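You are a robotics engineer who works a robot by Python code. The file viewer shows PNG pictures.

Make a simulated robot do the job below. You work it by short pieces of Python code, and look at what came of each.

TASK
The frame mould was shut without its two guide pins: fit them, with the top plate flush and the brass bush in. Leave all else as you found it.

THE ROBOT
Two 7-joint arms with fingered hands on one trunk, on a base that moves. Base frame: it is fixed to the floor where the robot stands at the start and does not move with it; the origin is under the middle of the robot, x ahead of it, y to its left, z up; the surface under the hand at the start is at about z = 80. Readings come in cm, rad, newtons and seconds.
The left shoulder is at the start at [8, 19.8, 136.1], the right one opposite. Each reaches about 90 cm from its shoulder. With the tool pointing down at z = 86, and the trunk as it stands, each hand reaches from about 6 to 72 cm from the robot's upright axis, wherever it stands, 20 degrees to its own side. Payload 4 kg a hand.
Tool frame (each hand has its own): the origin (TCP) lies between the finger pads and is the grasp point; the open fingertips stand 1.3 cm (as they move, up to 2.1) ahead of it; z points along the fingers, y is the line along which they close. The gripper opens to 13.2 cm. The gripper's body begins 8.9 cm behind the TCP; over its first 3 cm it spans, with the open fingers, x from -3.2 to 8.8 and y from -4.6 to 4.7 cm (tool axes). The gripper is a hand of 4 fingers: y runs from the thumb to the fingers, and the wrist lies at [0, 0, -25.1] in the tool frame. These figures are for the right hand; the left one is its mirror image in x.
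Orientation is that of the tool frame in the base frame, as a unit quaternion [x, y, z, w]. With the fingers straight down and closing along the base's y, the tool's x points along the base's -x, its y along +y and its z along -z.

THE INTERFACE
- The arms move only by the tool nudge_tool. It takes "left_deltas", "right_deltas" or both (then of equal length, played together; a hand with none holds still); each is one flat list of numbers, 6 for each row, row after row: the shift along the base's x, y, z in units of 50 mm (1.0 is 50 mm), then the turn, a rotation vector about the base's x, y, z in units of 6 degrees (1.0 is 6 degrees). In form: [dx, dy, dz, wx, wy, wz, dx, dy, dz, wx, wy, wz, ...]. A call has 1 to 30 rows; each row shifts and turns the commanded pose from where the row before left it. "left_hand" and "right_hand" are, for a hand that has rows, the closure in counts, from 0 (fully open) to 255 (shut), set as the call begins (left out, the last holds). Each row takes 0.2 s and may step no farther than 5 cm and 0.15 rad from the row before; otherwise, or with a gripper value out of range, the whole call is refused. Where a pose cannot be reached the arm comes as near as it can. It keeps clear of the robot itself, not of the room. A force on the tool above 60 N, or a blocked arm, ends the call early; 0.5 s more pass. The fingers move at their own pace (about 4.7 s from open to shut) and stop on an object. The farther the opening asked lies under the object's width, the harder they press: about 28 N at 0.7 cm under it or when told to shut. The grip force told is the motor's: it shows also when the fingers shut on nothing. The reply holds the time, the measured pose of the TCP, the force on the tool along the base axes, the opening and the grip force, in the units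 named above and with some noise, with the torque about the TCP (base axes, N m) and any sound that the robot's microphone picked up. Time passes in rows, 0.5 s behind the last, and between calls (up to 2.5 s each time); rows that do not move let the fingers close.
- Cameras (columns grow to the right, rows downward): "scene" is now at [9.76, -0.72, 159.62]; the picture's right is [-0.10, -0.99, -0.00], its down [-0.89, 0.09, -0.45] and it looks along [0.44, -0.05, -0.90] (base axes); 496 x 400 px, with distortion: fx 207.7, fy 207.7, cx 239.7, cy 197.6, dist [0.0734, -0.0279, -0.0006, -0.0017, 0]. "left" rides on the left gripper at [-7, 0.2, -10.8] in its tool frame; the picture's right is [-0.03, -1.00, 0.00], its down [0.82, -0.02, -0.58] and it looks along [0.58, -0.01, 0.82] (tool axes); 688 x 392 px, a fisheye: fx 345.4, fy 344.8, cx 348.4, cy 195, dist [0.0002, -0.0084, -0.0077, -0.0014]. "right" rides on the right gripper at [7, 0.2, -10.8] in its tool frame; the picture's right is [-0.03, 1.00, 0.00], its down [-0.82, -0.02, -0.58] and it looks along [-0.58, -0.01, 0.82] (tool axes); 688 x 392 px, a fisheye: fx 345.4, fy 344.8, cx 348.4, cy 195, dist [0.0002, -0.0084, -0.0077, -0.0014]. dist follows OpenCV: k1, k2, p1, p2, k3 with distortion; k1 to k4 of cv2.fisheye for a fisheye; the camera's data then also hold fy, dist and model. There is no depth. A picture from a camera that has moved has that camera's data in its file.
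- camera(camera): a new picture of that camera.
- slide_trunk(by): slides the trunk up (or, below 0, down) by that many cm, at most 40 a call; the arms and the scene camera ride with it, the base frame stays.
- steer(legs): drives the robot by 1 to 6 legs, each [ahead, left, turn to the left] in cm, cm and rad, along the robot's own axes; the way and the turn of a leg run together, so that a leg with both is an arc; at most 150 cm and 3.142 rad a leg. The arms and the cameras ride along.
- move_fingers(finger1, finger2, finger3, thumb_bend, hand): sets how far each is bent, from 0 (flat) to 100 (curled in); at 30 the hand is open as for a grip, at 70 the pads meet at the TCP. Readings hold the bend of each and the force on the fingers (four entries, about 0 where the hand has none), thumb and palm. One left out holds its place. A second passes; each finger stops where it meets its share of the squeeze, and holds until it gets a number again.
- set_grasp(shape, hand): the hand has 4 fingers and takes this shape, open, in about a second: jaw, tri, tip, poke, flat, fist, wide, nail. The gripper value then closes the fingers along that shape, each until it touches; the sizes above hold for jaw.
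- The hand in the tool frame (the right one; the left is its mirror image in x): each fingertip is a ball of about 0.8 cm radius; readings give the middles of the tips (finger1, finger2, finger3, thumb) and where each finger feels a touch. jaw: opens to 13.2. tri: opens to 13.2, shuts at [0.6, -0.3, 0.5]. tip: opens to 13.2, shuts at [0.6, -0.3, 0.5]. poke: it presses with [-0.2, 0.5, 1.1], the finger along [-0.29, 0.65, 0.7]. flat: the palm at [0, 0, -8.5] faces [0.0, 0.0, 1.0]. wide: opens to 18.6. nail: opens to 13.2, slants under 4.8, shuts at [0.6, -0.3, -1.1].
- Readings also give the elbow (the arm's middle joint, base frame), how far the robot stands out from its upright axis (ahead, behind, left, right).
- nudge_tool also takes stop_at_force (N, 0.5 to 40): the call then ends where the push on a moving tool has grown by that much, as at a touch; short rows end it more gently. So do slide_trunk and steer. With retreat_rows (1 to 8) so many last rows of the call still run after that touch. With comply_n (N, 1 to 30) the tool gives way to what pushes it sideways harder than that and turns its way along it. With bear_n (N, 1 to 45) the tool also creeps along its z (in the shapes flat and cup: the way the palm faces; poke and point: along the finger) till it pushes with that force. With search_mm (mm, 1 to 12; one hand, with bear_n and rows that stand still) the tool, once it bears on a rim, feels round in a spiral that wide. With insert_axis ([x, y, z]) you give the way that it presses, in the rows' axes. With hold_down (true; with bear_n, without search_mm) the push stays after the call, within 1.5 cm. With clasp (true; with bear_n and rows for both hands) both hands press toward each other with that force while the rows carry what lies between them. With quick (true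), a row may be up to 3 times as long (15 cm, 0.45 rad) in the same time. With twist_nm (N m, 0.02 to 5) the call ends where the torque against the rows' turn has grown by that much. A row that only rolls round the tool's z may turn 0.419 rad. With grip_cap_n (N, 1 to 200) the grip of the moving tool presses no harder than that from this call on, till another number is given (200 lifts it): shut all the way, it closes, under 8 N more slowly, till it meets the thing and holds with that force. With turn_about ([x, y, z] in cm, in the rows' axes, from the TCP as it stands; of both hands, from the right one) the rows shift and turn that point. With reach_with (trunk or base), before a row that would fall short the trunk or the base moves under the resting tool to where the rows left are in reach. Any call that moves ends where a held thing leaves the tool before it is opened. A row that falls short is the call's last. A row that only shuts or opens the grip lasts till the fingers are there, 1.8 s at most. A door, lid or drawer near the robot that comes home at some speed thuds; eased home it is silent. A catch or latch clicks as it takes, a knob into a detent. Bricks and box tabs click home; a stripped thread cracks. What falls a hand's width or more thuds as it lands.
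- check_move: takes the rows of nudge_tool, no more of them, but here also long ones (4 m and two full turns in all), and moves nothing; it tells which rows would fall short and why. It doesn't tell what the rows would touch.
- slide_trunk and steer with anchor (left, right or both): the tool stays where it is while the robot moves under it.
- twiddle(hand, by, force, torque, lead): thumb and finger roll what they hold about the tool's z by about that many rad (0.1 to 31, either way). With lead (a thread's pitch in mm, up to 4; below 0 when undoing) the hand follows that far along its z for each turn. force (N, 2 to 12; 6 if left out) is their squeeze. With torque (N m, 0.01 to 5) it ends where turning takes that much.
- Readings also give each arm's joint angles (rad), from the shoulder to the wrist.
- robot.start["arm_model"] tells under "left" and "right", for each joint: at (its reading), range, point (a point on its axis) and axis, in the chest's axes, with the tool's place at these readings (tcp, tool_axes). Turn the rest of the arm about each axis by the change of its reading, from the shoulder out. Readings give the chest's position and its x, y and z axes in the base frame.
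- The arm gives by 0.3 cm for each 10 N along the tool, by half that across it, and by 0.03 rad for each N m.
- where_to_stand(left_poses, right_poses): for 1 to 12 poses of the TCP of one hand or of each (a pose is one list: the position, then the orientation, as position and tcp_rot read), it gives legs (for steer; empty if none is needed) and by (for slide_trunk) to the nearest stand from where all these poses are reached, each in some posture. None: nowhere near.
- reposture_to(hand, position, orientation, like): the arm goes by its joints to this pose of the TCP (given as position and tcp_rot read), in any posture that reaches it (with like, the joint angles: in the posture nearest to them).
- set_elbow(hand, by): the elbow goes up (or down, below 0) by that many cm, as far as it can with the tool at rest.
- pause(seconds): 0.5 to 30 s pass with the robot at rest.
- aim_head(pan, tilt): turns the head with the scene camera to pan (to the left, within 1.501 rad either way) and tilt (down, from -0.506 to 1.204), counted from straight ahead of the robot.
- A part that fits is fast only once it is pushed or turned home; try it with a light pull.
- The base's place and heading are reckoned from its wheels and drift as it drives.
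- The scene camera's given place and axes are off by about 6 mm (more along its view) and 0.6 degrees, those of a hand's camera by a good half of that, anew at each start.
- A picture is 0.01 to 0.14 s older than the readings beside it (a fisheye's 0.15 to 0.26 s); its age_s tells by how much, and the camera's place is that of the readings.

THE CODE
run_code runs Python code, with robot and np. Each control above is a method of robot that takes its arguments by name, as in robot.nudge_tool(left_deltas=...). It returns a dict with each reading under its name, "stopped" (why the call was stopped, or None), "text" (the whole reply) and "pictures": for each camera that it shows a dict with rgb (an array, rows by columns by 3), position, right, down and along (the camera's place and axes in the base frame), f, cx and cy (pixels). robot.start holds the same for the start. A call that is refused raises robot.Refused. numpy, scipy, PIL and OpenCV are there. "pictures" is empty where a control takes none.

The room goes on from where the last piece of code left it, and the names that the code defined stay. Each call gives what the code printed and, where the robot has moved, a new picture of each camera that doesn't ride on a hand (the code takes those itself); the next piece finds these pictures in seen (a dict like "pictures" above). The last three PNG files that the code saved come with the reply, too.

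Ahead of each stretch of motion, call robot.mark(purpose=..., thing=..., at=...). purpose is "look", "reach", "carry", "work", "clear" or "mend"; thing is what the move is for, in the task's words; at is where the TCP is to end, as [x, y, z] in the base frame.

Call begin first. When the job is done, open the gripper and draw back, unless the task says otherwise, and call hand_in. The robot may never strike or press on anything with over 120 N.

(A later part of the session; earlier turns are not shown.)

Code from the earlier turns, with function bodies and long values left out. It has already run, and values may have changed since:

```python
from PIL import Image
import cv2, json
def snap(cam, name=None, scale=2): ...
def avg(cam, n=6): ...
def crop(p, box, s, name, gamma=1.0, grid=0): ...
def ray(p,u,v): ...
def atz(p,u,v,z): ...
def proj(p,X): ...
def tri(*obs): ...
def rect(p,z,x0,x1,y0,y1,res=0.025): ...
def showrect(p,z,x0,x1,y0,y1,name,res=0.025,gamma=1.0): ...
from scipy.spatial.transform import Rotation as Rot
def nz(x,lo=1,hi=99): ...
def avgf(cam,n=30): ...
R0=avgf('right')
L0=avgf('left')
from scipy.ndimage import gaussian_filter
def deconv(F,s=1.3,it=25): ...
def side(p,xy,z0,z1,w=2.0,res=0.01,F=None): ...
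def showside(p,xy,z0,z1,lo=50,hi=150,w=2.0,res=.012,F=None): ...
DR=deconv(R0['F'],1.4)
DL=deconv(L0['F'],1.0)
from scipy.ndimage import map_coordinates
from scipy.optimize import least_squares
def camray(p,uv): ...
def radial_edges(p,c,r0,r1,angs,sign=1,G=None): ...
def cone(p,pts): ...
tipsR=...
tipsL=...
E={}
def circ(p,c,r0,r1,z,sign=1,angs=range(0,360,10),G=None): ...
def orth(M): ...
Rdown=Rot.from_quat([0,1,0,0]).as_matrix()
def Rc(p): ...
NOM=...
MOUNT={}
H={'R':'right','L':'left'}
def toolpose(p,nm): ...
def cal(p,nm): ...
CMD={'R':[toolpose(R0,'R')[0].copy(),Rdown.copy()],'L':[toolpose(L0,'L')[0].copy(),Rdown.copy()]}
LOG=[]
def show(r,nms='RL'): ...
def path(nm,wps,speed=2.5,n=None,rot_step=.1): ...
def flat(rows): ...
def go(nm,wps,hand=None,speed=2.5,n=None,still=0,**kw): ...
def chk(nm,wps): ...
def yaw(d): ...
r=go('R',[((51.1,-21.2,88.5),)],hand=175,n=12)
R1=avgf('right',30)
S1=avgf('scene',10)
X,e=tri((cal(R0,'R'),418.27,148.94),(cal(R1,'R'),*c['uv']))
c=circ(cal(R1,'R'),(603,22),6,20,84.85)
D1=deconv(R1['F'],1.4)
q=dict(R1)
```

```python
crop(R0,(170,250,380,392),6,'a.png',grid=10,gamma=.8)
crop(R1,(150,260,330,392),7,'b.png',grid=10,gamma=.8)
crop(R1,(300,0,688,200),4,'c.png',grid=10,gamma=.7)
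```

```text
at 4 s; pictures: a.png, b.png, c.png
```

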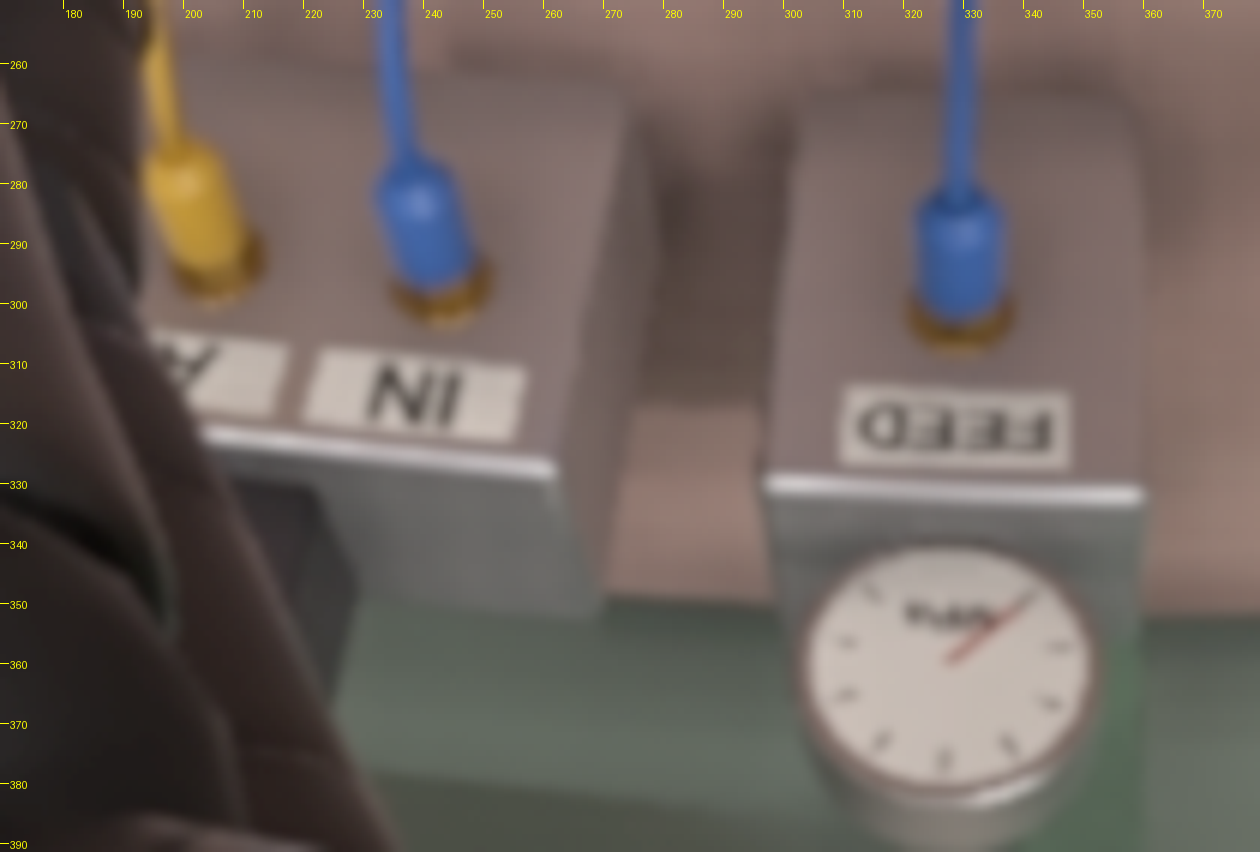

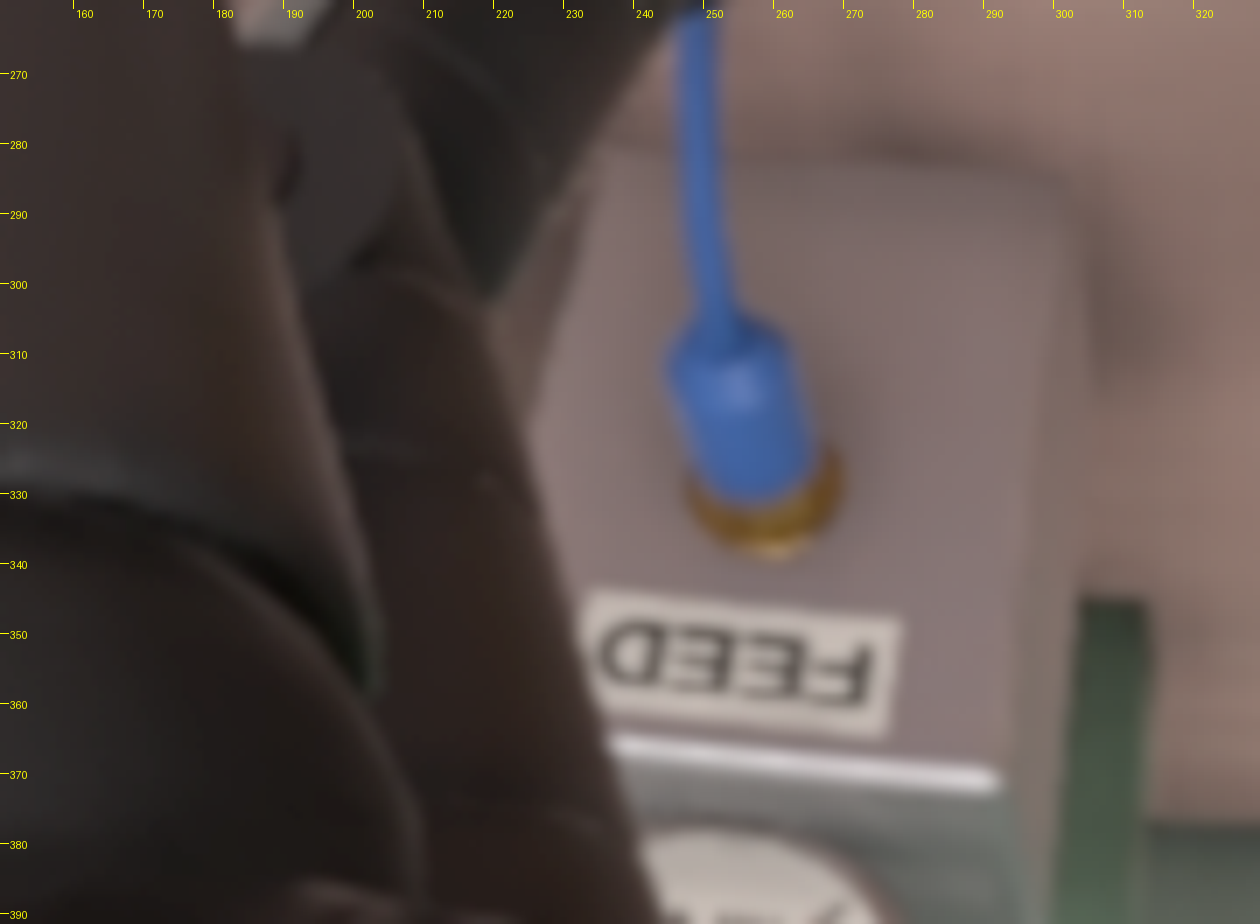

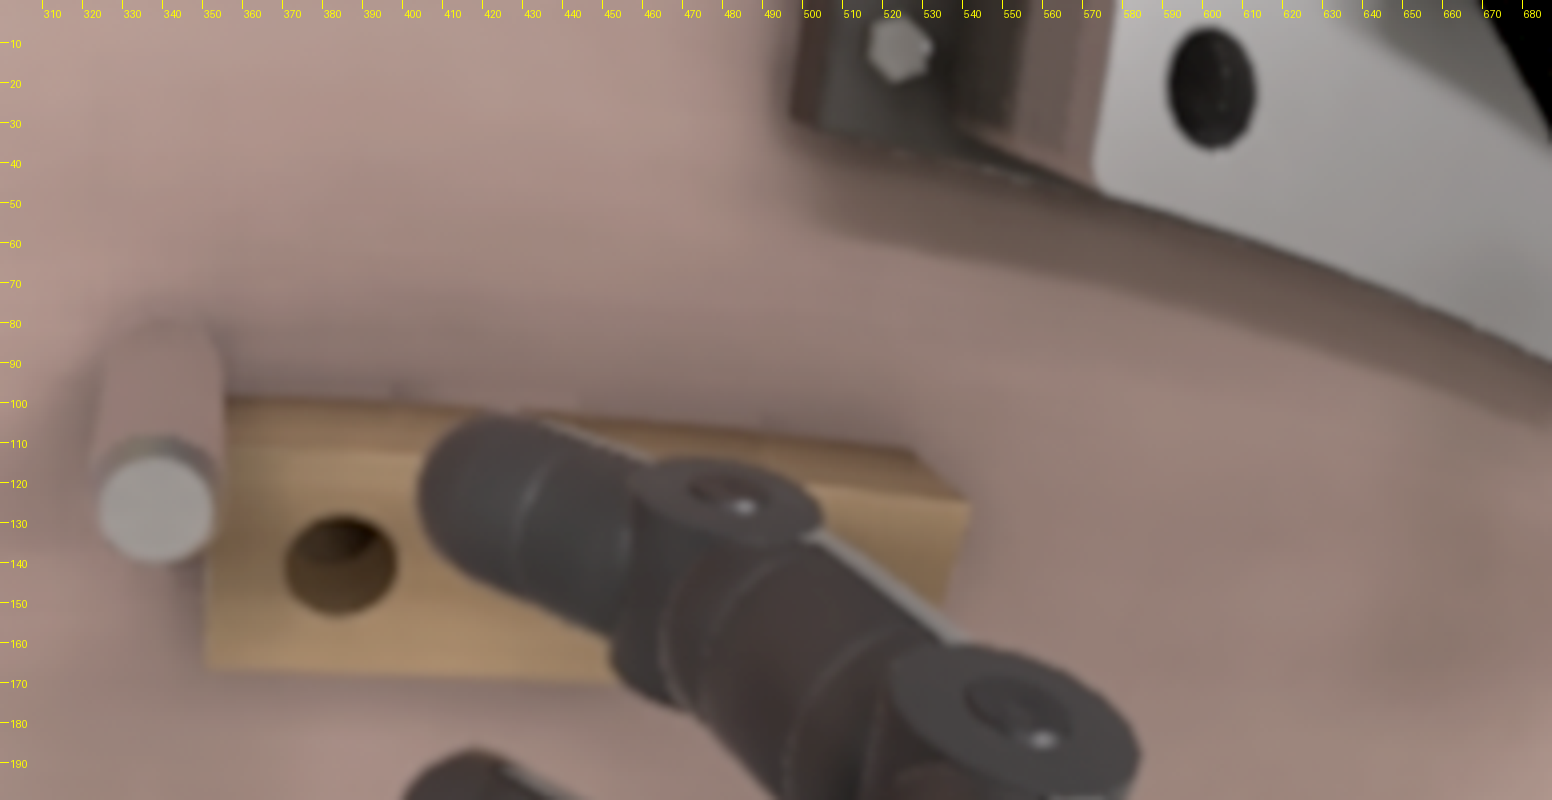

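```python
VIEWS={'R0':(R0,'R'),'R1':(R1,'R'),'L0':(L0,'L'),'S1':(S1,'S')}
OBS=[('bigP','R0',591.35,77.17,.25),('bigP','R1',602.76,21.69,.25),('bigP','L0',625.68,102.88,.25),('bigP','S1',248,202.8,.4),
('smallP','L0',425.73,156.81,.25),('smallP','S1',202.6,222.5,.4),
('blkR','R0',439.1,156.03,.25),('blkR','R1',384.81,141.16,.25),('blkR','L0',680.7,40.8,.4),('blkR','S1',269.5,186.7,.4),
('blkM','R0',483.56,158.48,.25),('blkM','L0',663,29.3,1),('blkM','S1',260.5,186.9,.4),
('blkL','R0',523.8,162.3,1.2),('blkL','L0',643.8,15.5,.8),
('pinB','R0',418.27,148.94,.25),('pinB','R1',338.59,127.23,.25),('pinB','S1',277.1,187.3,.4),
('pinS','L0',666.7,24.8,.7),('pinS','S1',252.7,183.3,.5),
('boltFR','R0',537.4,66,.6),('boltFR','R1',524.6,11.6,.6),('boltFR','S1',254.4,204.3,.6),
('boltFL','L0',398.7,36.2,.5),('boltFL','S1',197.8,206,.6),('boltNL','L0',384.4,142.2,.5),('boltNL','S1',196.6,227.4,.6),
('feed1','R0',309.6,313.4,.5),('feed1','R1',233.6,343.7,.5),('feed2','R0',347.8,315,.5),('feed2','R1',278.5,347.8,.5),('feed3','R0',347.8,327.8,.5),('feed3','R1',275.8,364.9,.5),
('blkC','R0',414.3,173.3,.6),('blkC','R1',350.8,166.7,.6),
('blkC2','R1',542,124.7,.7),('blkC2','L0',628.2,26,.7),
('blkC2b','R1',528,111.5,.8),('blkC2b','L0',615,20,.8),
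('baseFRb','R0',517.5,76.3,.8),('baseFRb','R1',496.7,29,.8),
('bush','L0',527,173.5,.7),('bush','S1',226,221.2,.4)]
TIPS=[('R',R0,E['R',k],np.array(v[2]),.03) for k,v in tipsR.items()]+[('L',L0,E['L',k],np.array(v[2]),.03) for k,v in tipsL.items()]
for c,an,X in(((426,124),range(120,270,6),(1.79,2.89,.51)),((266,128),range(270,420,6),(1.79,-2.89,.51)),((418,206),range(130,270,6),(-1.79,2.89,.51)),((279,209),range(270,410,6),(-1.79,-2.89,.51))):
    pts=radial_edges(R1,c,13,27,list(an)); TIPS.append(('R',R1,pts,np.array(X),.03)); print(cone(R1,pts))
def tipdir(p,pts,nm,X,rad=.812):
    d=camray(p,pts); D=np.linalg.norm(X-MOUNT[nm][0]); al=np.arcsin(rad/D); n0=cone(p,pts)[0]
    def u(x): v=np.r_[x,1]; return v/np.linalg.norm(v)
    return u(least_squares(lambda x:(np.arccos(d@u(x))-al)*345,n0[:2]/n0[2],loss='soft_l1',f_scale=.3).x)
PRI=[]  # (name, axis, value, sigma) or (name1,name2,axis,diff,sigma)
PRI+=[('blkR','blkM',2,0,.01),('blkR','blkL',2,0,.01),('blkR','blkC',2,0,.03),('blkR','blkC2',2,0,.03),('bigP','smallP',2,0,.01),('boltFR','boltFL',2,0,.02),('boltFR','boltNL',2,0,.02),('blkC2b','baseFRb',2,0,.05),('pinS','blkL',0,0,.1),('pinS','blkL',1,0,.1)]
def BA(sp=.1,sr=.002,verbose=True):
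    global PT,CV
    names=sorted({o[0] for o in OBS}); vs=list(VIEWS)
    rays=[camray(VIEWS[o[1]][0],[o[2:4]])[0] for o in OBS]
    td=[tipdir(p,pts,nm,X) for nm,p,pts,X,s in TIPS]
    X0=[]
    for n in names:
        ob=[(VIEWS[o[1]][0],o[2],o[3]) for o in OBS if o[0]==n]
        X0.append(tri(*ob)[0] if len(ob)>1 else atz(*ob[0],83))
    base={v:(toolpose(p,nm) if nm!='S' else (p['position'],Rc(p))) for v,(p,nm) in VIEWS.items()}
    nv=len(vs); idx={n:i for i,n in enumerate(names)}
    def unpack(x):
        m={}
        for i,nm in enumerate('RLS'):
            c0,M0=NOM.get(nm,(np.zeros(3),np.eye(3))); m[nm]=(c0+x[6*i:6*i+3],cv2.Rodrigues(x[6*i+3:6*i+6])[0]@M0)
        cams={}
        for i,v in enumerate(vs):
            y=x[18+6*i:24+6*i]; t,Rt=base[v]; t=t+y[:3]; Rt=cv2.Rodrigues(y[3:])[0]@Rt; c,M=m[VIEWS[v][1]]
            cams[v]=(t+Rt@c,Rt@M,t,Rt)
        return m,cams,x[18+6*nv:].reshape(-1,3)
    def res(x):
        m,cams,P=unpack(x); out=[]
        for o,d in zip(OBS,rays):
            c,W=cams[o[1]][:2]; v=W.T@(P[idx[o[0]]]-c); out.append((v/np.sqrt(v@v)-d)*VIEWS[o[1]][0]['f']/o[4])
        for (nm,p,pts,X,s),d in zip(TIPS,td):
            c,M=m[nm]; v=M.T@(X-c); D=np.sqrt(v@v); out.append((v/D-d)*D/s)
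        for q in PRI:
            if len(q)==4: out.append([(P[idx[q[0]],q[1]]-q[2])/q[3]])
            else: out.append([(P[idx[q[0]],q[2]]-P[idx[q[1]],q[2]]-q[3])/q[4]])
        out.append(x[:18]/np.r_[[.3]*3,[.006]*3,[.3]*3,[.006]*3,[.7]*3,[.011]*3]); out.append(x[18:18+6*nv]/np.tile([sp]*3+[sr]*3,nv))
        return np.concatenate(out)
    f=least_squares(res,np.r_[np.zeros(18+6*nv),np.ravel(X0)],loss='soft_l1',f_scale=2,x_scale='jac',max_nfev=25)
    m,cams,P=unpack(f.x); sd=np.sqrt(np.diag(np.linalg.pinv(f.jac.T@f.jac)))[18+6*nv:].reshape(-1,3)
    MOUNT.update(m); PT=dict(zip(names,P)); CV={}
    for v in vs:
        q=dict(VIEWS[v][0]); q['position']=cams[v][0]; q['right'],q['down'],q['along']=cams[v][1].T; q['t'],q['Rt']=cams[v][2:]; CV[v]=q
    if verbose:
        for i,nm in enumerate('RLS'): print(nm,f.x[6*i:6*i+3],np.degrees(f.x[6*i+3:6*i+6]))
        for i,v in enumerate(vs): print(v,f.x[18+6*i:21+6*i],np.degrees(f.x[21+6*i:24+6*i]),'t',cams[v][2])
        for n,p_,s in zip(names,P,sd): print(n,p_,s)
        e=np.linalg.norm(f.fun[:3*(len(OBS)+len(TIPS))].reshape(-1,3),axis=1)
        print('bad',[(o[:2],round(k,1)) for o,k in zip(OBS,e) if k>2],'tips',e[len(OBS):].round(1))
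BA()
Image.fromarray(np.hstack([showside(CV['R1'],PT['pinB'][:2],76,88,60,135,F=D1),showside(CV['R0'],PT['pinB'][:2],76,88,60,135,F=DR),showside(CV['L0'],PT['pinS'][:2],76,88,40,150,F=DL)])).save('b.png')
```

```text
(array([ 0.221, -0.204,  0.954]), np.float64(0.06351852382667303), np.float64(0.7720713253752036))
(array([-0.236, -0.19 ,  0.953]), np.float64(0.06180546014030626), np.float64(0.1675992367291803))
(array([0.199, 0.033, 0.98 ]), np.float64(0.054745163366933684), np.float64(0.2268263283894676))
(array([-0.201,  0.041,  0.979]), np.float64(0.053663628679118364), np.float64(0.17280081155108504))
R [-0.313  0.073  0.165] [0.049 0.135 0.031]
L [-0.041  0.005  0.282] [-0.101 -0.172  0.269]
S [ 0.314 -0.105 -0.055] [ 0.176  0.481 -0.884]
R0 [-0.014 -0.005 -0.015] [ 0.008 -0.008  0.049] t [ 46.656 -26.165  94.575]
R1 [ 0.144 -0.062 -0.121] [-0.049 -0.019 -0.069] t [ 51.039 -21.184  88.386]
L0 [-0.11   0.095  0.01 ] [ 0.01   0.017 -0.047] t [43.32  15.185 97.05 ]
S1 [ 0.001 -0.007  0.002] [-0.026 -0.006  0.014] t [  9.801  -0.707 159.672]
baseFRb [ 46.476 -12.587  79.942] [0.102 0.099 0.168]
bigP [44.585 -8.824 84.758] [0.086 0.088 0.115]
blkC [ 54.308 -21.053  82.039] [0.116 0.082 0.142]
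blkC2 [51.494 -9.702 82.036] [0.106 0.096 0.139]
blkC2b [51.542 -9.639 79.941] [0.113 0.1   0.161]
blkL [ 53.175 -11.661  82.04 ] [0.117 0.116 0.139]
blkM [ 52.939 -15.383  82.039] [0.108 0.08  0.139]
blkR [ 52.731 -19.164  82.039] [0.103 0.075 0.139]
boltFL [46.455 11.549 81.103] [0.11  0.116 0.243]
boltFR [ 45.146 -11.507  81.103] [0.097 0.139 0.242]
boltNL [37.328 12.085 81.103] [0.157 0.119 0.242]
bush [37.3    0.494 85.523] [0.137 0.145 0.208]
feed1 [ 66.91  -30.255  86.238] [0.343 0.145 0.244]
feed2 [ 66.901 -26.674  86.379] [0.348 0.112 0.244]
feed3 [ 66.79  -26.667  87.906] [0.337 0.109 0.222]
pinB [ 50.605 -21.556  84.86 ] [0.118 0.075 0.197]
pinS [ 53.126 -11.674  85.467] [0.114 0.14  0.177]
smallP [37.996  9.262 84.757] [0.104 0.102 0.115]
bad [(('pinB', 'R0'), np.float64(2.6)), (('pinB', 'R1'), np.float64(2.4))] tips [0.7 2.2 1.9 0.7 1.3 1.1 1.  0.8 2.3 1.1 0.8 0.9]
at 4 s; pictures: b.png
```

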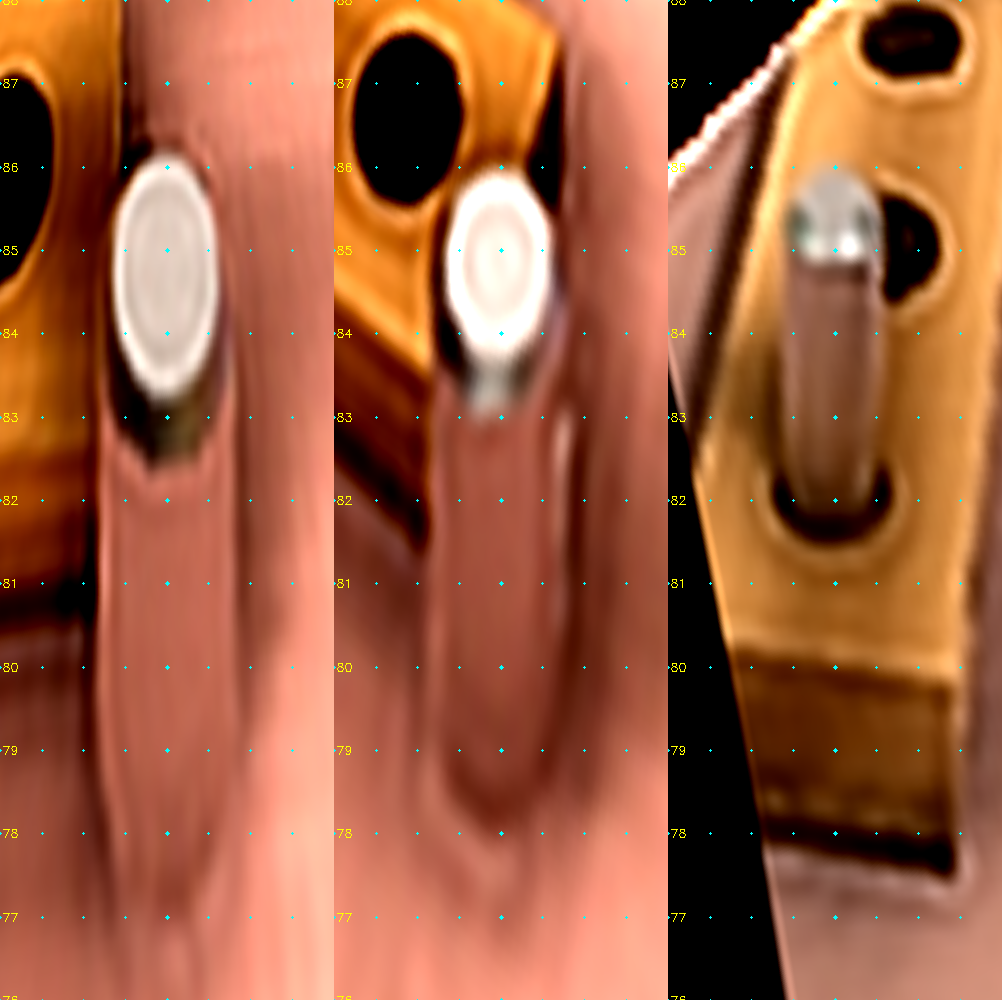

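```python
for v,c,r0,r1,z,s,nm in(('R0',(591.2,77),3,15,84.76,1,'bigP'),('R1',(603,22),6,20,84.76,1,'bigP'),('L0',(625.6,102.7),2,11,84.76,1,'bigP'),('L0',(425.6,156.6),3,12,84.76,1,'smallP'),('R0',(439,155.5),4,13,82.04,1,'blkR'),('R1',(385,141),8,19,82.04,1,'blkR'),('R0',(483.7,158.3),4,15,82.04,1,'blkM'),('R0',(417.8,148.7),4,13,85,-1,'pin'),('R1',(339,127),8,19,85,-1,'pin')):
    print(nm,v,circ(CV[v],c,r0,r1,z,s))
import matplotlib; matplotlib.use('Agg'); import matplotlib.pyplot as plt
fig,ax=plt.subplots(1,3,figsize=(18,11))
for a,v,xy,zs in((ax[0],'R1',(50.52,-21.53),np.arange(78.5,84.6,.5)),(ax[1],'R0',(50.52,-21.53),np.arange(79,84.6,.5)),(ax[2],'L0',PT['pinS'][:2],np.arange(82,85.1,.3))):
    for z in zs:
        s=side(CV[v],xy,z-.2,z+.2,1.3,.01).mean(0); g=np.linalg.norm(np.gradient(gaussian_filter(s,(2,0)),axis=0),axis=1)
        a.plot(np.arange(-1.3,1.3,.01)[:len(g)],z+g/g.max()*.45)
    a.set_xticks(np.arange(-1.2,1.3,.2)); a.grid()
plt.tight_layout(); plt.savefig('a.png',dpi=85); plt.close()
```

```text
bigP R0 {'xy': array([44.573, -8.83 ]), 'd': np.float64(1.537), 'res': 0.008, 'uv': array([591.33,  77.15])}
bigP R1 {'xy': array([44.586, -8.821]), 'd': np.float64(1.582), 'res': 0.006, 'uv': array([602.76,  21.7 ])}
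bigP L0 {'xy': array([44.596, -8.827]), 'd': np.float64(1.548), 'res': 0.013, 'uv': array([625.68, 102.9 ])}
smallP L0 {'xy': array([37.999,  9.263]), 'd': np.float64(1.168), 'res': 0.014, 'uv': array([425.73, 156.82])}
blkR R0 {'xy': array([ 52.724, -19.185]), 'd': np.float64(1.515), 'res': 0.015, 'uv': array([439.1 , 156.03])}
blkR R1 {'xy': array([ 52.732, -19.154]), 'd': np.float64(1.55), 'res': 0.008, 'uv': array([384.81, 141.16])}
blkM R0 {'xy': array([ 52.942, -15.383]), 'd': np.float64(1.721), 'res': 0.01, 'uv': array([483.55, 158.47])}
pin R0 {'xy': array([ 50.544, -21.543]), 'd': np.float64(1.274), 'res': 0.013, 'uv': array([418.26, 148.94])}
pin R1 {'xy': array([ 50.538, -21.524]), 'd': np.float64(1.258), 'res': 0.011, 'uv': array([338.59, 127.23])}
Traceback (most recent call last):
  File "code14", line 4, in <module>
    import matplotlib; matplotlib.use('Agg'); import matplotlib.pyplot as plt
    ^^^^^^^^^^^^^^^^^
ModuleNotFoundError: No module named 'matplotlib'
at 4 s; pictures: none, as the robot has not moved
```

```python
def enh(p,box,s,lo,hi,F=None):
    F=p['F'] if F is None else F
    a=cv2.resize(F[box[1]:box[3],box[0]:box[2]],None,fx=s,fy=s,interpolation=cv2.INTER_CUBIC)
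    return np.clip((a-lo)/(hi-lo)*255,0,255).astype(np.uint8)
Image.fromarray(np.vstack([np.hstack([enh(R1,(583,2,623,42),14,0,45),enh(R0,(571,57,611,97),14,0,45)]),np.hstack([enh(L0,(606,83,646,123),14,0,70),enh(L0,(406,137,446,177),14,10,70)])])).save('a.png')
def wall(p,a,b,z0,z1,res=.015,F=None):
    a=np.array(a);b=np.array(b);L=np.linalg.norm(b-a); s=np.arange(0,L,res)/L; z=np.arange(z1,z0,-res); S,Z=np.meshgrid(s,z)
    P=np.stack([a[0]+S.ravel()*(b-a)[0],a[1]+S.ravel()*(b-a)[1],Z.ravel()],1); uv=proj(p,P).astype(np.float32).reshape(S.shape+(2,))
    return cv2.remap(p['F'] if F is None else F,uv[...,0],uv[...,1],cv2.INTER_CUBIC)
def showwall(p,a,b,z0,z1,lo=20,hi=160,res=.015,F=None):
    w=np.ascontiguousarray(np.clip((wall(p,a,b,z0,z1,res,F)-lo)/(hi-lo)*255,0,255).astype(np.uint8))
    for z in np.arange(np.ceil(z0),z1+.01,.5):
        r=int(round((z1-z)/res)); cv2.putText(w,str(z),(2,r+4),0,.4,(255,255,0),1)
        for c in range(40,w.shape[1],60): cv2.circle(w,(c,r),1,(0,255,255),-1)
    return w
e1=atz(CV['R0'],587,2,84.76)[:2]; e2=atz(CV['R0'],569.7,90,84.76)[:2]; print(e1,e2)
e3=atz(CV['L0'],423,40,84.76)[:2]; e4=atz(CV['L0'],401,168,84.76)[:2]; print(e3,e4)
u=(e2-e1)/np.linalg.norm(e2-e1); u2=(e4-e3)/np.linalg.norm(e4-e3)
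Image.fromarray(np.hstack([showwall(CV['R0'],e1,e1+8*u,79,86),showwall(CV['R1'],e1+3*u,e1+8*u,79,86),showwall(CV['L0'],e3,e3+8*u2,79,86)])).save('b.png')
```

```text
[ 39.242 -10.233] [ 45.776 -10.625]
[46.853 10.446] [36.945 11.086]
at 4 s; pictures: a.png, b.png
```

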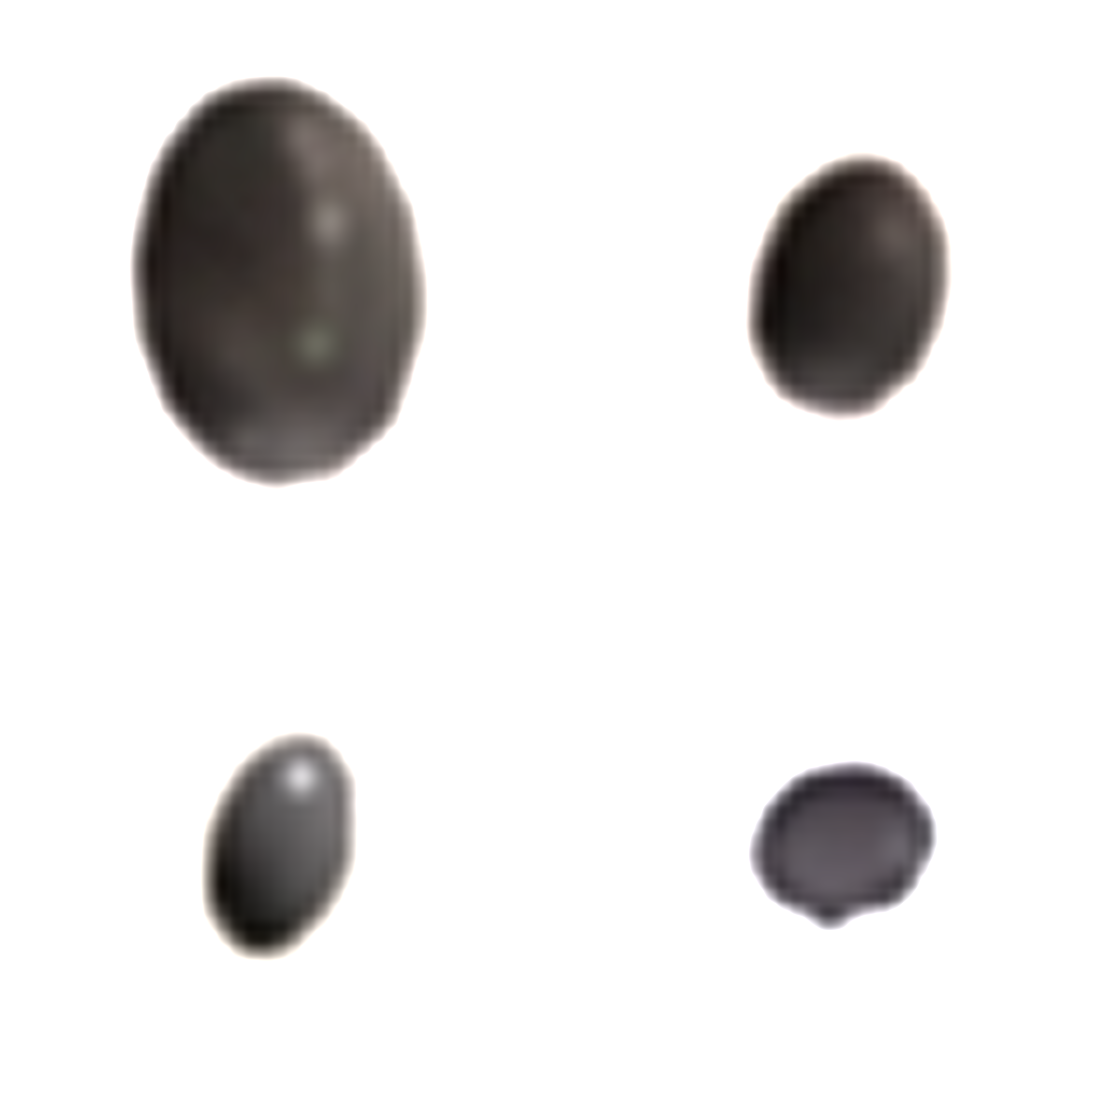

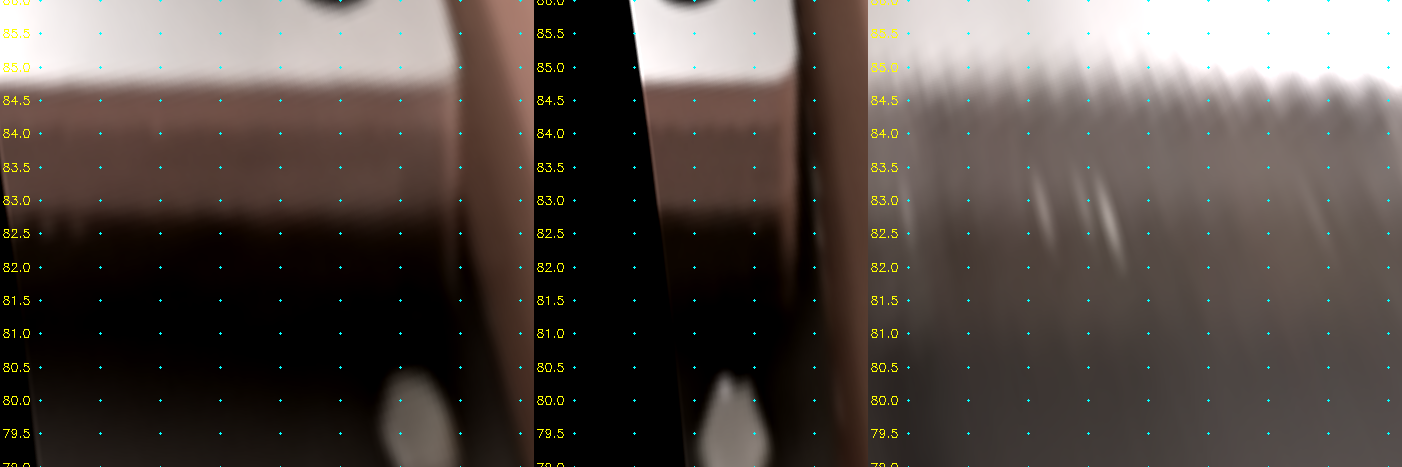

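```python
def edgemap(p,xy,z0,z1,w=1.4):
    s=side(p,xy,z0,z1,w,.007); s=gaussian_filter(np.log(s+5),(8,1.5,0))
    g=np.linalg.norm(np.gradient(s,axis=1),axis=2)
    h=g.shape[1]//2
    for sl in(slice(0,h),slice(h,None)): g[:,sl]/=g[:,sl].max(1,keepdims=True)
    a=np.ascontiguousarray(np.dstack([g*255]*3).astype(np.uint8))
    for z in np.arange(np.ceil(z0),z1+.01,.5):
        r=int(round((z1-z)/.007)); cv2.putText(a,str(z),(2,r+4),0,.4,(255,255,0),1)
        for x in(-.8,-.6,0,.6,.8): cv2.circle(a,(int(round((x+w)/.007)),r),2,(255,0,0),-1)
    return a
Image.fromarray(np.hstack([edgemap(CV['R1'],(50.54,-21.524),78,85.5),edgemap(CV['R0'],(50.54,-21.543),78,85.5),edgemap(CV['L0'],(53.18,-11.67),78,85.5)])).save('a.png')
```

```text
code16:3: RuntimeWarning: invalid value encountered in log
  s=side(p,xy,z0,z1,w,.007); s=gaussian_filter(np.log(s+5),(8,1.5,0))
code16:7: RuntimeWarning: invalid value encountered in cast
  a=np.ascontiguousarray(np.dstack([g*255]*3).astype(np.uint8))
at 4 s; pictures: a.png
```

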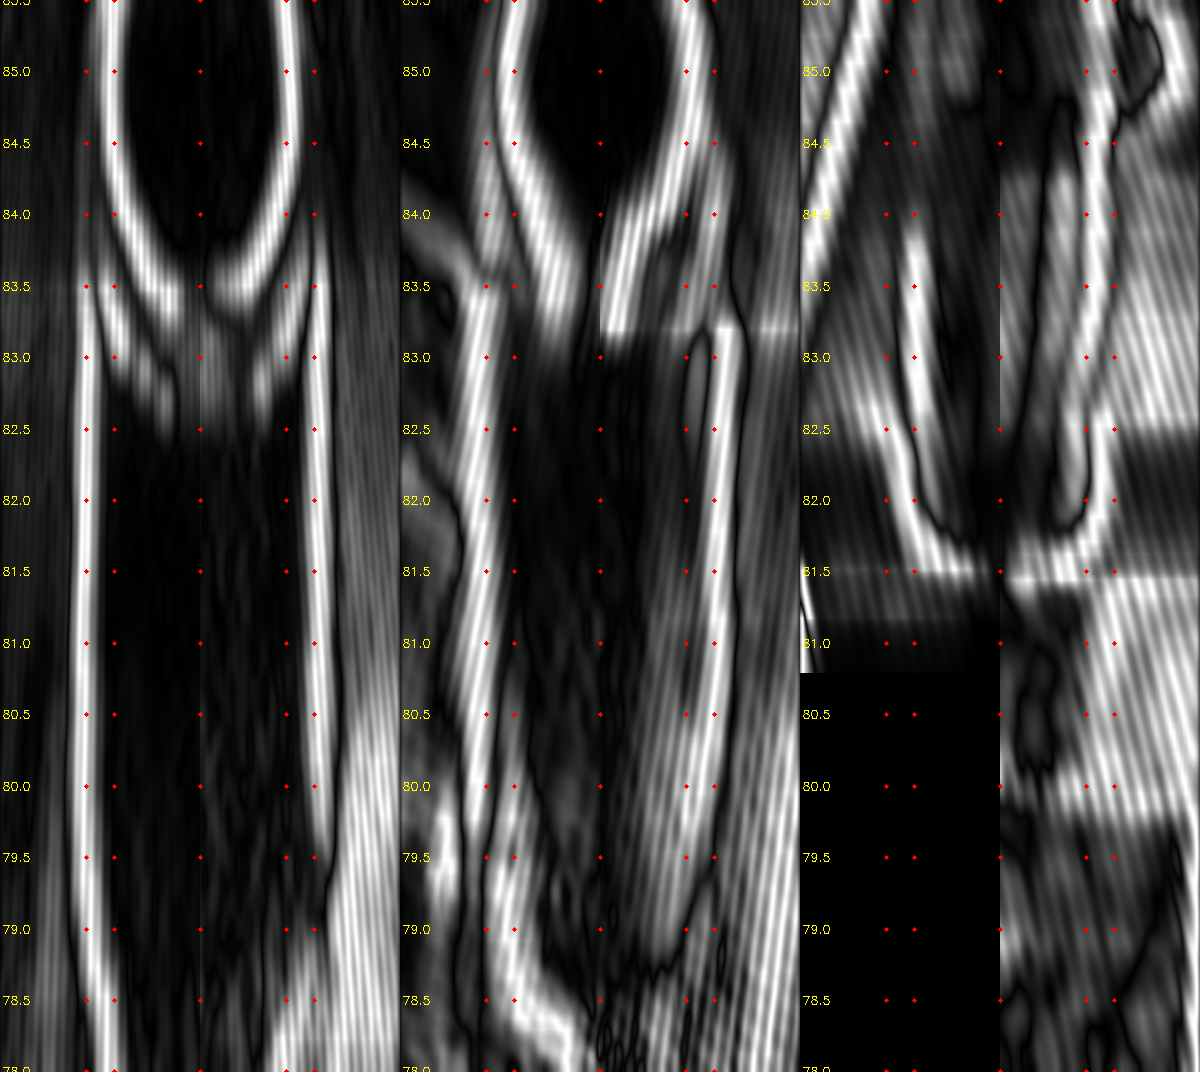

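```python
PINCH={'R':np.array([1.79,0,.5]),'L':np.array([-1.79,0,.5])}
cur=CV['R1']['t']+CV['R1']['Rt']@PINCH['R']; d=np.array([50.54,-21.525,84.1])-cur; print(d)
tgt=CMD['R'][0]+d
robot.mark(purpose='reach',thing='thick guide pin',at=[float(v) for v in tgt])
r=go('R',[(CMD['R'][0]+d*[1,1,.45],),(tgt,)],hand=198,n=6)
R2=avgf('right',12); q=cal(R2,'R'); print(q['t'])
c=circ(q,proj(q,[50.54,-21.525,85])[0],12,26,85,-1); print(c)
print('pinch',q['t']+q['Rt']@PINCH['R'])
crop(R2,(0,0,688,392),2,'a.png'); crop(R2,(260,20,460,240),5,'b.png',grid=10,gamma=.8)
```

```text
[ 1.291 -0.339 -3.786]
t 5.9 stopped None
R position=[52.52, -21.42, 84.77] tcp_rot=[0.0, 1.0, 0.001, -0.001] ft_force=[0.0, -0.5, 0.1] wrist_torque=[-0.03, -0.02, 0.01] gripper_width=2.88 grip_force=0.2 finger forces=[0.0, 0.1, 0.0, 0.0, 0.1, 0.0] fingertips=[[1.81, 2.17, 0.51], [-1.8, 2.21, 0.46], [-1.83, -2.26, 0.45], [1.82, -2.27, 0.56]]
["right joints allow a turn about the tool's z of: [2.269, -3.84]"]
[ 52.527 -21.466  84.738]
{'xy': array([ 50.677, -21.559]), 'd': np.float64(1.334), 'res': 0.088, 'uv': array([341.65, 134.32])}
pinch [ 50.737 -21.467  84.239]
at 6 s; pictures: scene, a.png, b.png
```

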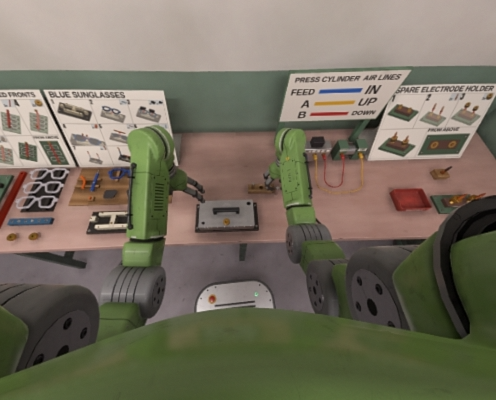

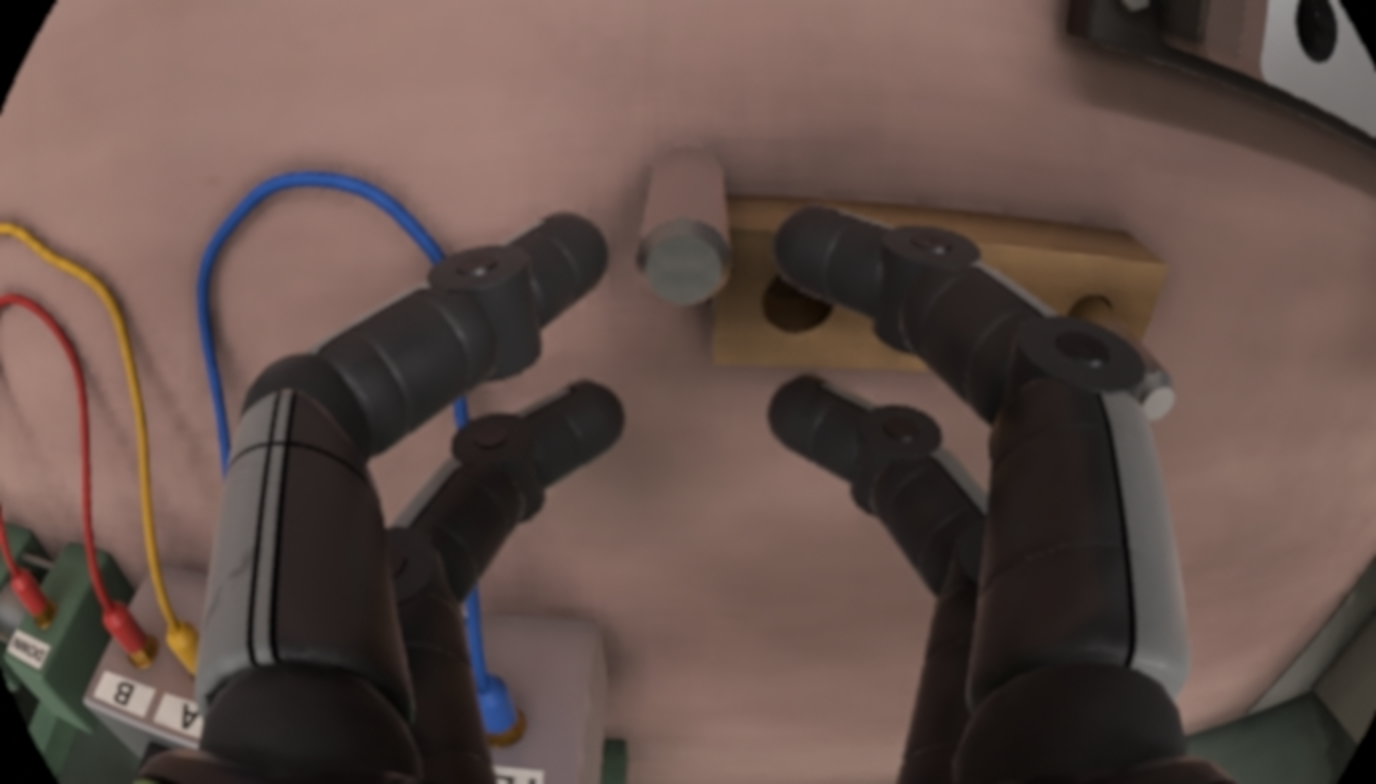

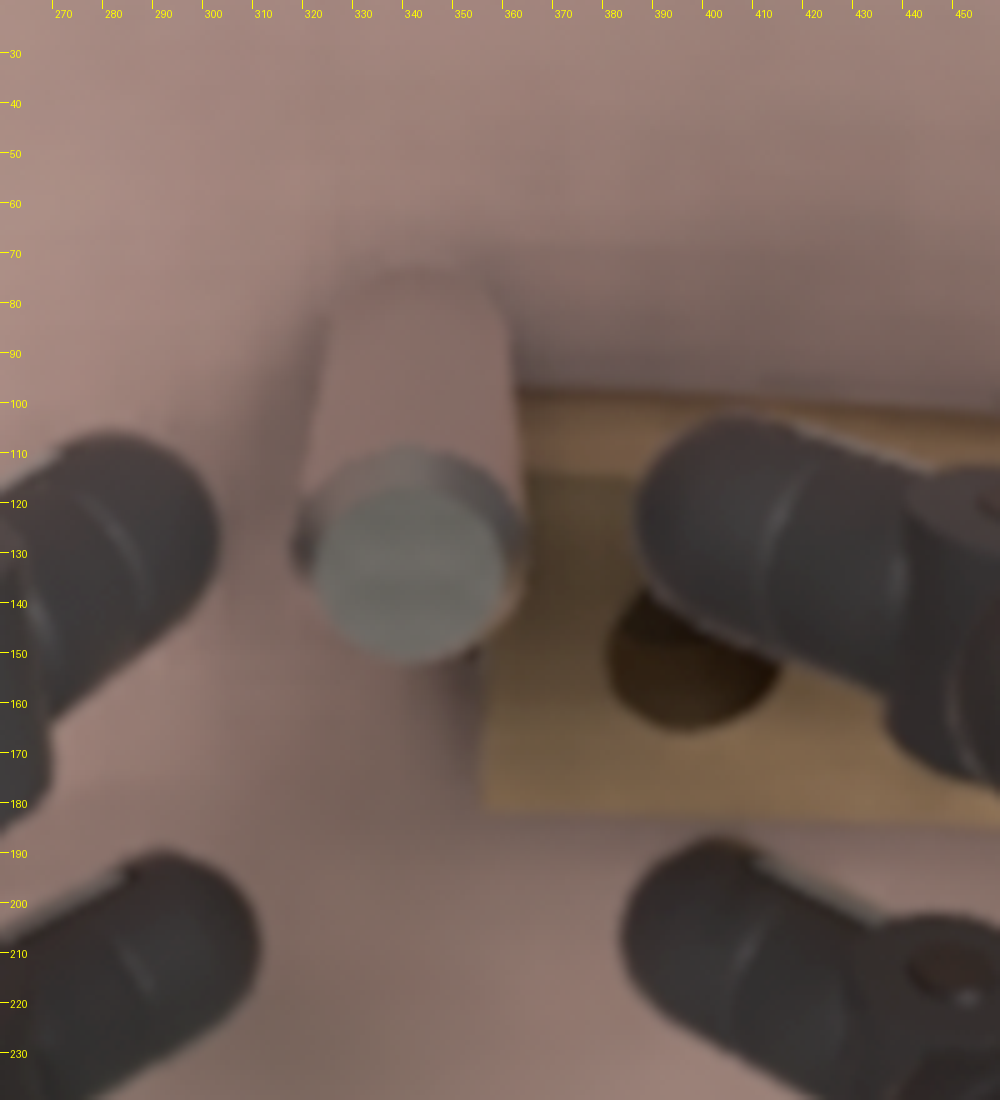

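```python
def edges_rgb(p,c,r0,r1,angs):
    out=[]; rs=np.arange(r0,r1,.1)
    for a in np.radians(list(angs)):
        v=np.stack([map_coordinates(p['F'][...,k],[c[1]+rs*np.sin(a),c[0]+rs*np.cos(a)],order=1,mode='nearest') for k in range(3)],1)
        g=np.linalg.norm(gaussian_filter(np.gradient(v,axis=0),(7,0)),axis=1); i=np.argmax(g)
        if 3<i<len(rs)-4: out.append([c[0]+rs[i]*np.cos(a),c[1]+rs[i]*np.sin(a)])
    return np.array(out)
def circw(p,xy,z,rad,tol=.12,angs=range(0,360,10),it=2,fix=None):
    """circle on plane z by edge search in world radial directions"""
    xy=np.array(xy,float)
    for _ in range(it):
        rs=np.arange(rad-tol,rad+tol,.004); P=[]
        for a in np.radians(list(angs)):
            u=np.array([np.cos(a),np.sin(a)]); W=np.c_[xy+rs[:,None]*u,np.full(len(rs),z)]; uv=proj(p,W)
            if uv[:,1].min()<1: continue
            v=np.stack([map_coordinates(p['F'][...,k],[uv[:,1],uv[:,0]],order=1,mode='nearest') for k in range(3)],1)
            g=np.linalg.norm(gaussian_filter(np.gradient(v,axis=0),(7,0)),axis=1); i=np.argmax(g)
            if 2<i<len(rs)-3: P.append(W[i,:2])
        P=np.array(P); f=least_squares(lambda x:np.linalg.norm(P-x[:2],axis=1)-(fix or x[2]),[*xy,rad],loss='cauchy',f_scale=.02); xy=f.x[:2]; rad=fix or f.x[2]
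    return dict(xy=xy.round(3),d=round(2*float(rad),3),res=round(float(np.median(np.abs(f.fun))),3),n=len(P),uv=proj(p,[*xy,z])[0].round(2))
q=cal(R2,'R')
c=circw(q,(50.68,-21.56),85,.62,.08); print(c)
c2=circw(q,atz(q,398,149.5,82.1)[:2],82.1,.78,.15,range(-130,70,10)); print(c2)
c3=circw(q,atz(q,579.5,201,85.5)[:2],85.5,.43,.12,range(-40,200,10)); print(c3)
c4=circw(q,atz(q,658,12,84.85)[:2],84.85,.8,.15); print(c4)
VIEWS['R2']=(R2,'R')
OBS+=[('pinB','R2',*c['uv'],.4),('blkR','R2',*c2['uv'],.5),('pinS','R2',*c3['uv'],.5),('bigP','R2',*c4['uv'],.5),('blkC','R2',355.8,182,.7),('blkC2','R2',582.5,132.5,1)]
BA()
q=CV['R2']; print('pinch',q['t']+q['Rt']@PINCH['R'], 'pin',atz(q,*c['uv'],PT['pinB'][2]))
crop(R2,(500,100,620,230),7,'b.png',grid=10,gamma=.8)
```

```text
{'xy': array([ 50.687, -21.569]), 'd': 1.256, 'res': 0.005, 'n': 30, 'uv': array([341.35, 134.59])}
{'xy': array([ 52.862, -19.217]), 'd': 1.547, 'res': 0.008, 'n': 20, 'uv': array([398.43, 150.64])}
{'xy': array([ 53.371, -11.702]), 'd': 0.819, 'res': 0.007, 'n': 24, 'uv': array([579.16, 201.54])}
{'xy': array([44.777, -8.979]), 'd': 1.548, 'res': 0.007, 'n': 25, 'uv': array([658.23,  12.81])}
R [-0.318  0.069  0.154] [0.036 0.187 0.032]
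L [-0.049  0.021  0.281] [-0.051 -0.142  0.252]
S [ 0.362 -0.087 -0.038] [ 0.267  0.48  -0.691]
R0 [ 0.046  0.03  -0.013] [-0.019 -0.034 -0.005] t [ 46.716 -26.13   94.577]
R1 [ 0.183 -0.086 -0.086] [-0.007 -0.012 -0.081] t [ 51.079 -21.208  88.42 ]
L0 [-0.078  0.026  0.039] [-0.012  0.02  -0.062] t [43.352 15.116 97.079]
S1 [ 0.    -0.007  0.001] [-0.023 -0.006  0.011] t [  9.8    -0.707 159.671]
R2 [-0.128  0.032  0.053] [0.008 0.03  0.068] t [ 52.4   -21.435  84.792]
baseFRb [ 46.504 -12.618  80.043] [0.092 0.091 0.15 ]
bigP [44.623 -8.873 84.854] [0.076 0.076 0.096]
blkC [ 54.307 -21.066  82.144] [0.102 0.066 0.12 ]
blkC2 [51.529 -9.766 82.137] [0.093 0.083 0.116]
blkC2b [51.557 -9.686 80.043] [0.103 0.09  0.142]
blkL [ 53.208 -11.697  82.144] [0.105 0.096 0.117]
blkM [ 52.945 -15.402  82.142] [0.096 0.068 0.117]
blkR [ 52.731 -19.183  82.142] [0.091 0.061 0.116]
boltFL [46.537 11.518 81.522] [0.102 0.103 0.221]
boltFR [ 45.148 -11.713  81.521] [0.086 0.126 0.22 ]
boltNL [37.535 12.046 81.521] [0.146 0.106 0.22 ]
bush [37.378  0.47  85.661] [0.13  0.138 0.197]
feed1 [ 66.87  -30.241  86.294] [0.327 0.132 0.226]
feed2 [ 66.872 -26.674  86.432] [0.337 0.101 0.229]
feed3 [ 66.753 -26.667  87.959] [0.325 0.098 0.206]
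pinB [ 50.527 -21.542  85.132] [0.094 0.061 0.142]
pinS [ 53.189 -11.712  85.602] [0.092 0.078 0.103]
smallP [38.054  9.196 84.854] [0.096 0.089 0.096]
bad [] tips [0.6 2.2 1.8 0.6 1.4 1.  1.1 0.7 2.4 1.1 0.7 0.9]
pinch [ 50.609 -21.438  84.293] pin [ 50.522 -21.539  85.132]
at 6 s; pictures: b.png
```

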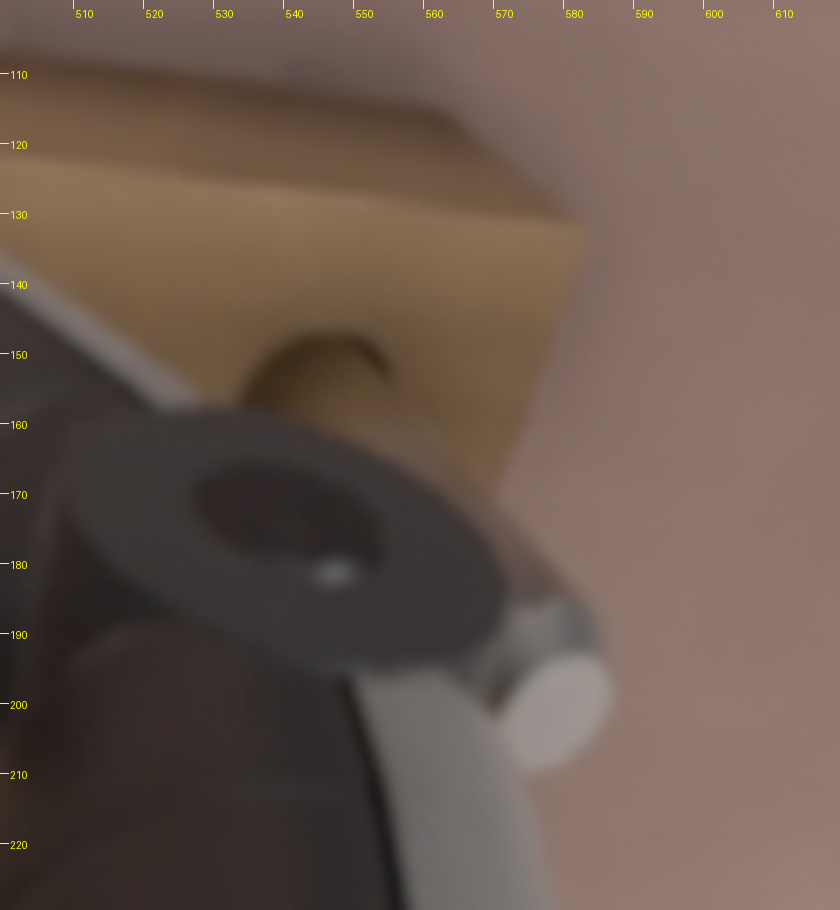

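```python
def step(nm,rows_cm,hand=None,**kw):
    rows=np.array([list(np.array(r_[:3])/5)+list(np.array(r_[3:6])/6 if len(r_)>3 else [0,0,0]) for r_ in rows_cm],float)
    a={H[nm]+'_deltas':flat(rows)}
    if hand is not None: a[H[nm]+'_hand']=int(hand)
    r=robot.nudge_tool(**a,**kw)
    for w in rows: CMD[nm]=[CMD[nm][0]+w[:3]*5,Rot.from_rotvec(np.radians(w[3:]*6)).as_matrix()@CMD[nm][1]]
    show(r,nm); return r
Z=[0,0,0]
robot.mark(purpose='reach',thing='thick guide pin',at=[52.3,-21.6,84.7])
r=step('R',[[-.08,-.1,-.05]]+[Z]*6,hand=255,grip_cap_n=20)
R3=avgf('right',10); crop(R3,(260,20,460,240),5,'b.png',grid=10,gamma=.8); print(cal(R3,'R')['t'])
```

```text
t 7.5 stopped None
R position=[52.38, -21.59, 84.64] tcp_rot=[0.0, 1.0, 0.001, -0.001] ft_force=[0.9, 0.2, -0.2] wrist_torque=[-0.02, -0.02, -0.03] gripper_width=0.85 grip_force=20.2 finger forces=[15.5, 0.0, 0.0, 0.1, 15.6, 0.0] fingertips=[[1.83, 1.3, 0.55], [-1.81, 0.46, 0.39], [-1.84, -0.51, 0.41], [1.78, -1.29, 0.36]]
['left_mean force: [-0.04, -0.15, 0.01]', 'right_mean force: [-0.2, 0.25, 0.0]', 'right_touch: [[1.71, 0.84, 0.53], -, -, [1.85, -0.77, 0.43]]', "right joints allow a turn about the tool's z of: [2.269, -3.84]"]
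[ 52.257 -21.623  84.574]
at 8 s; pictures: scene, b.png
```

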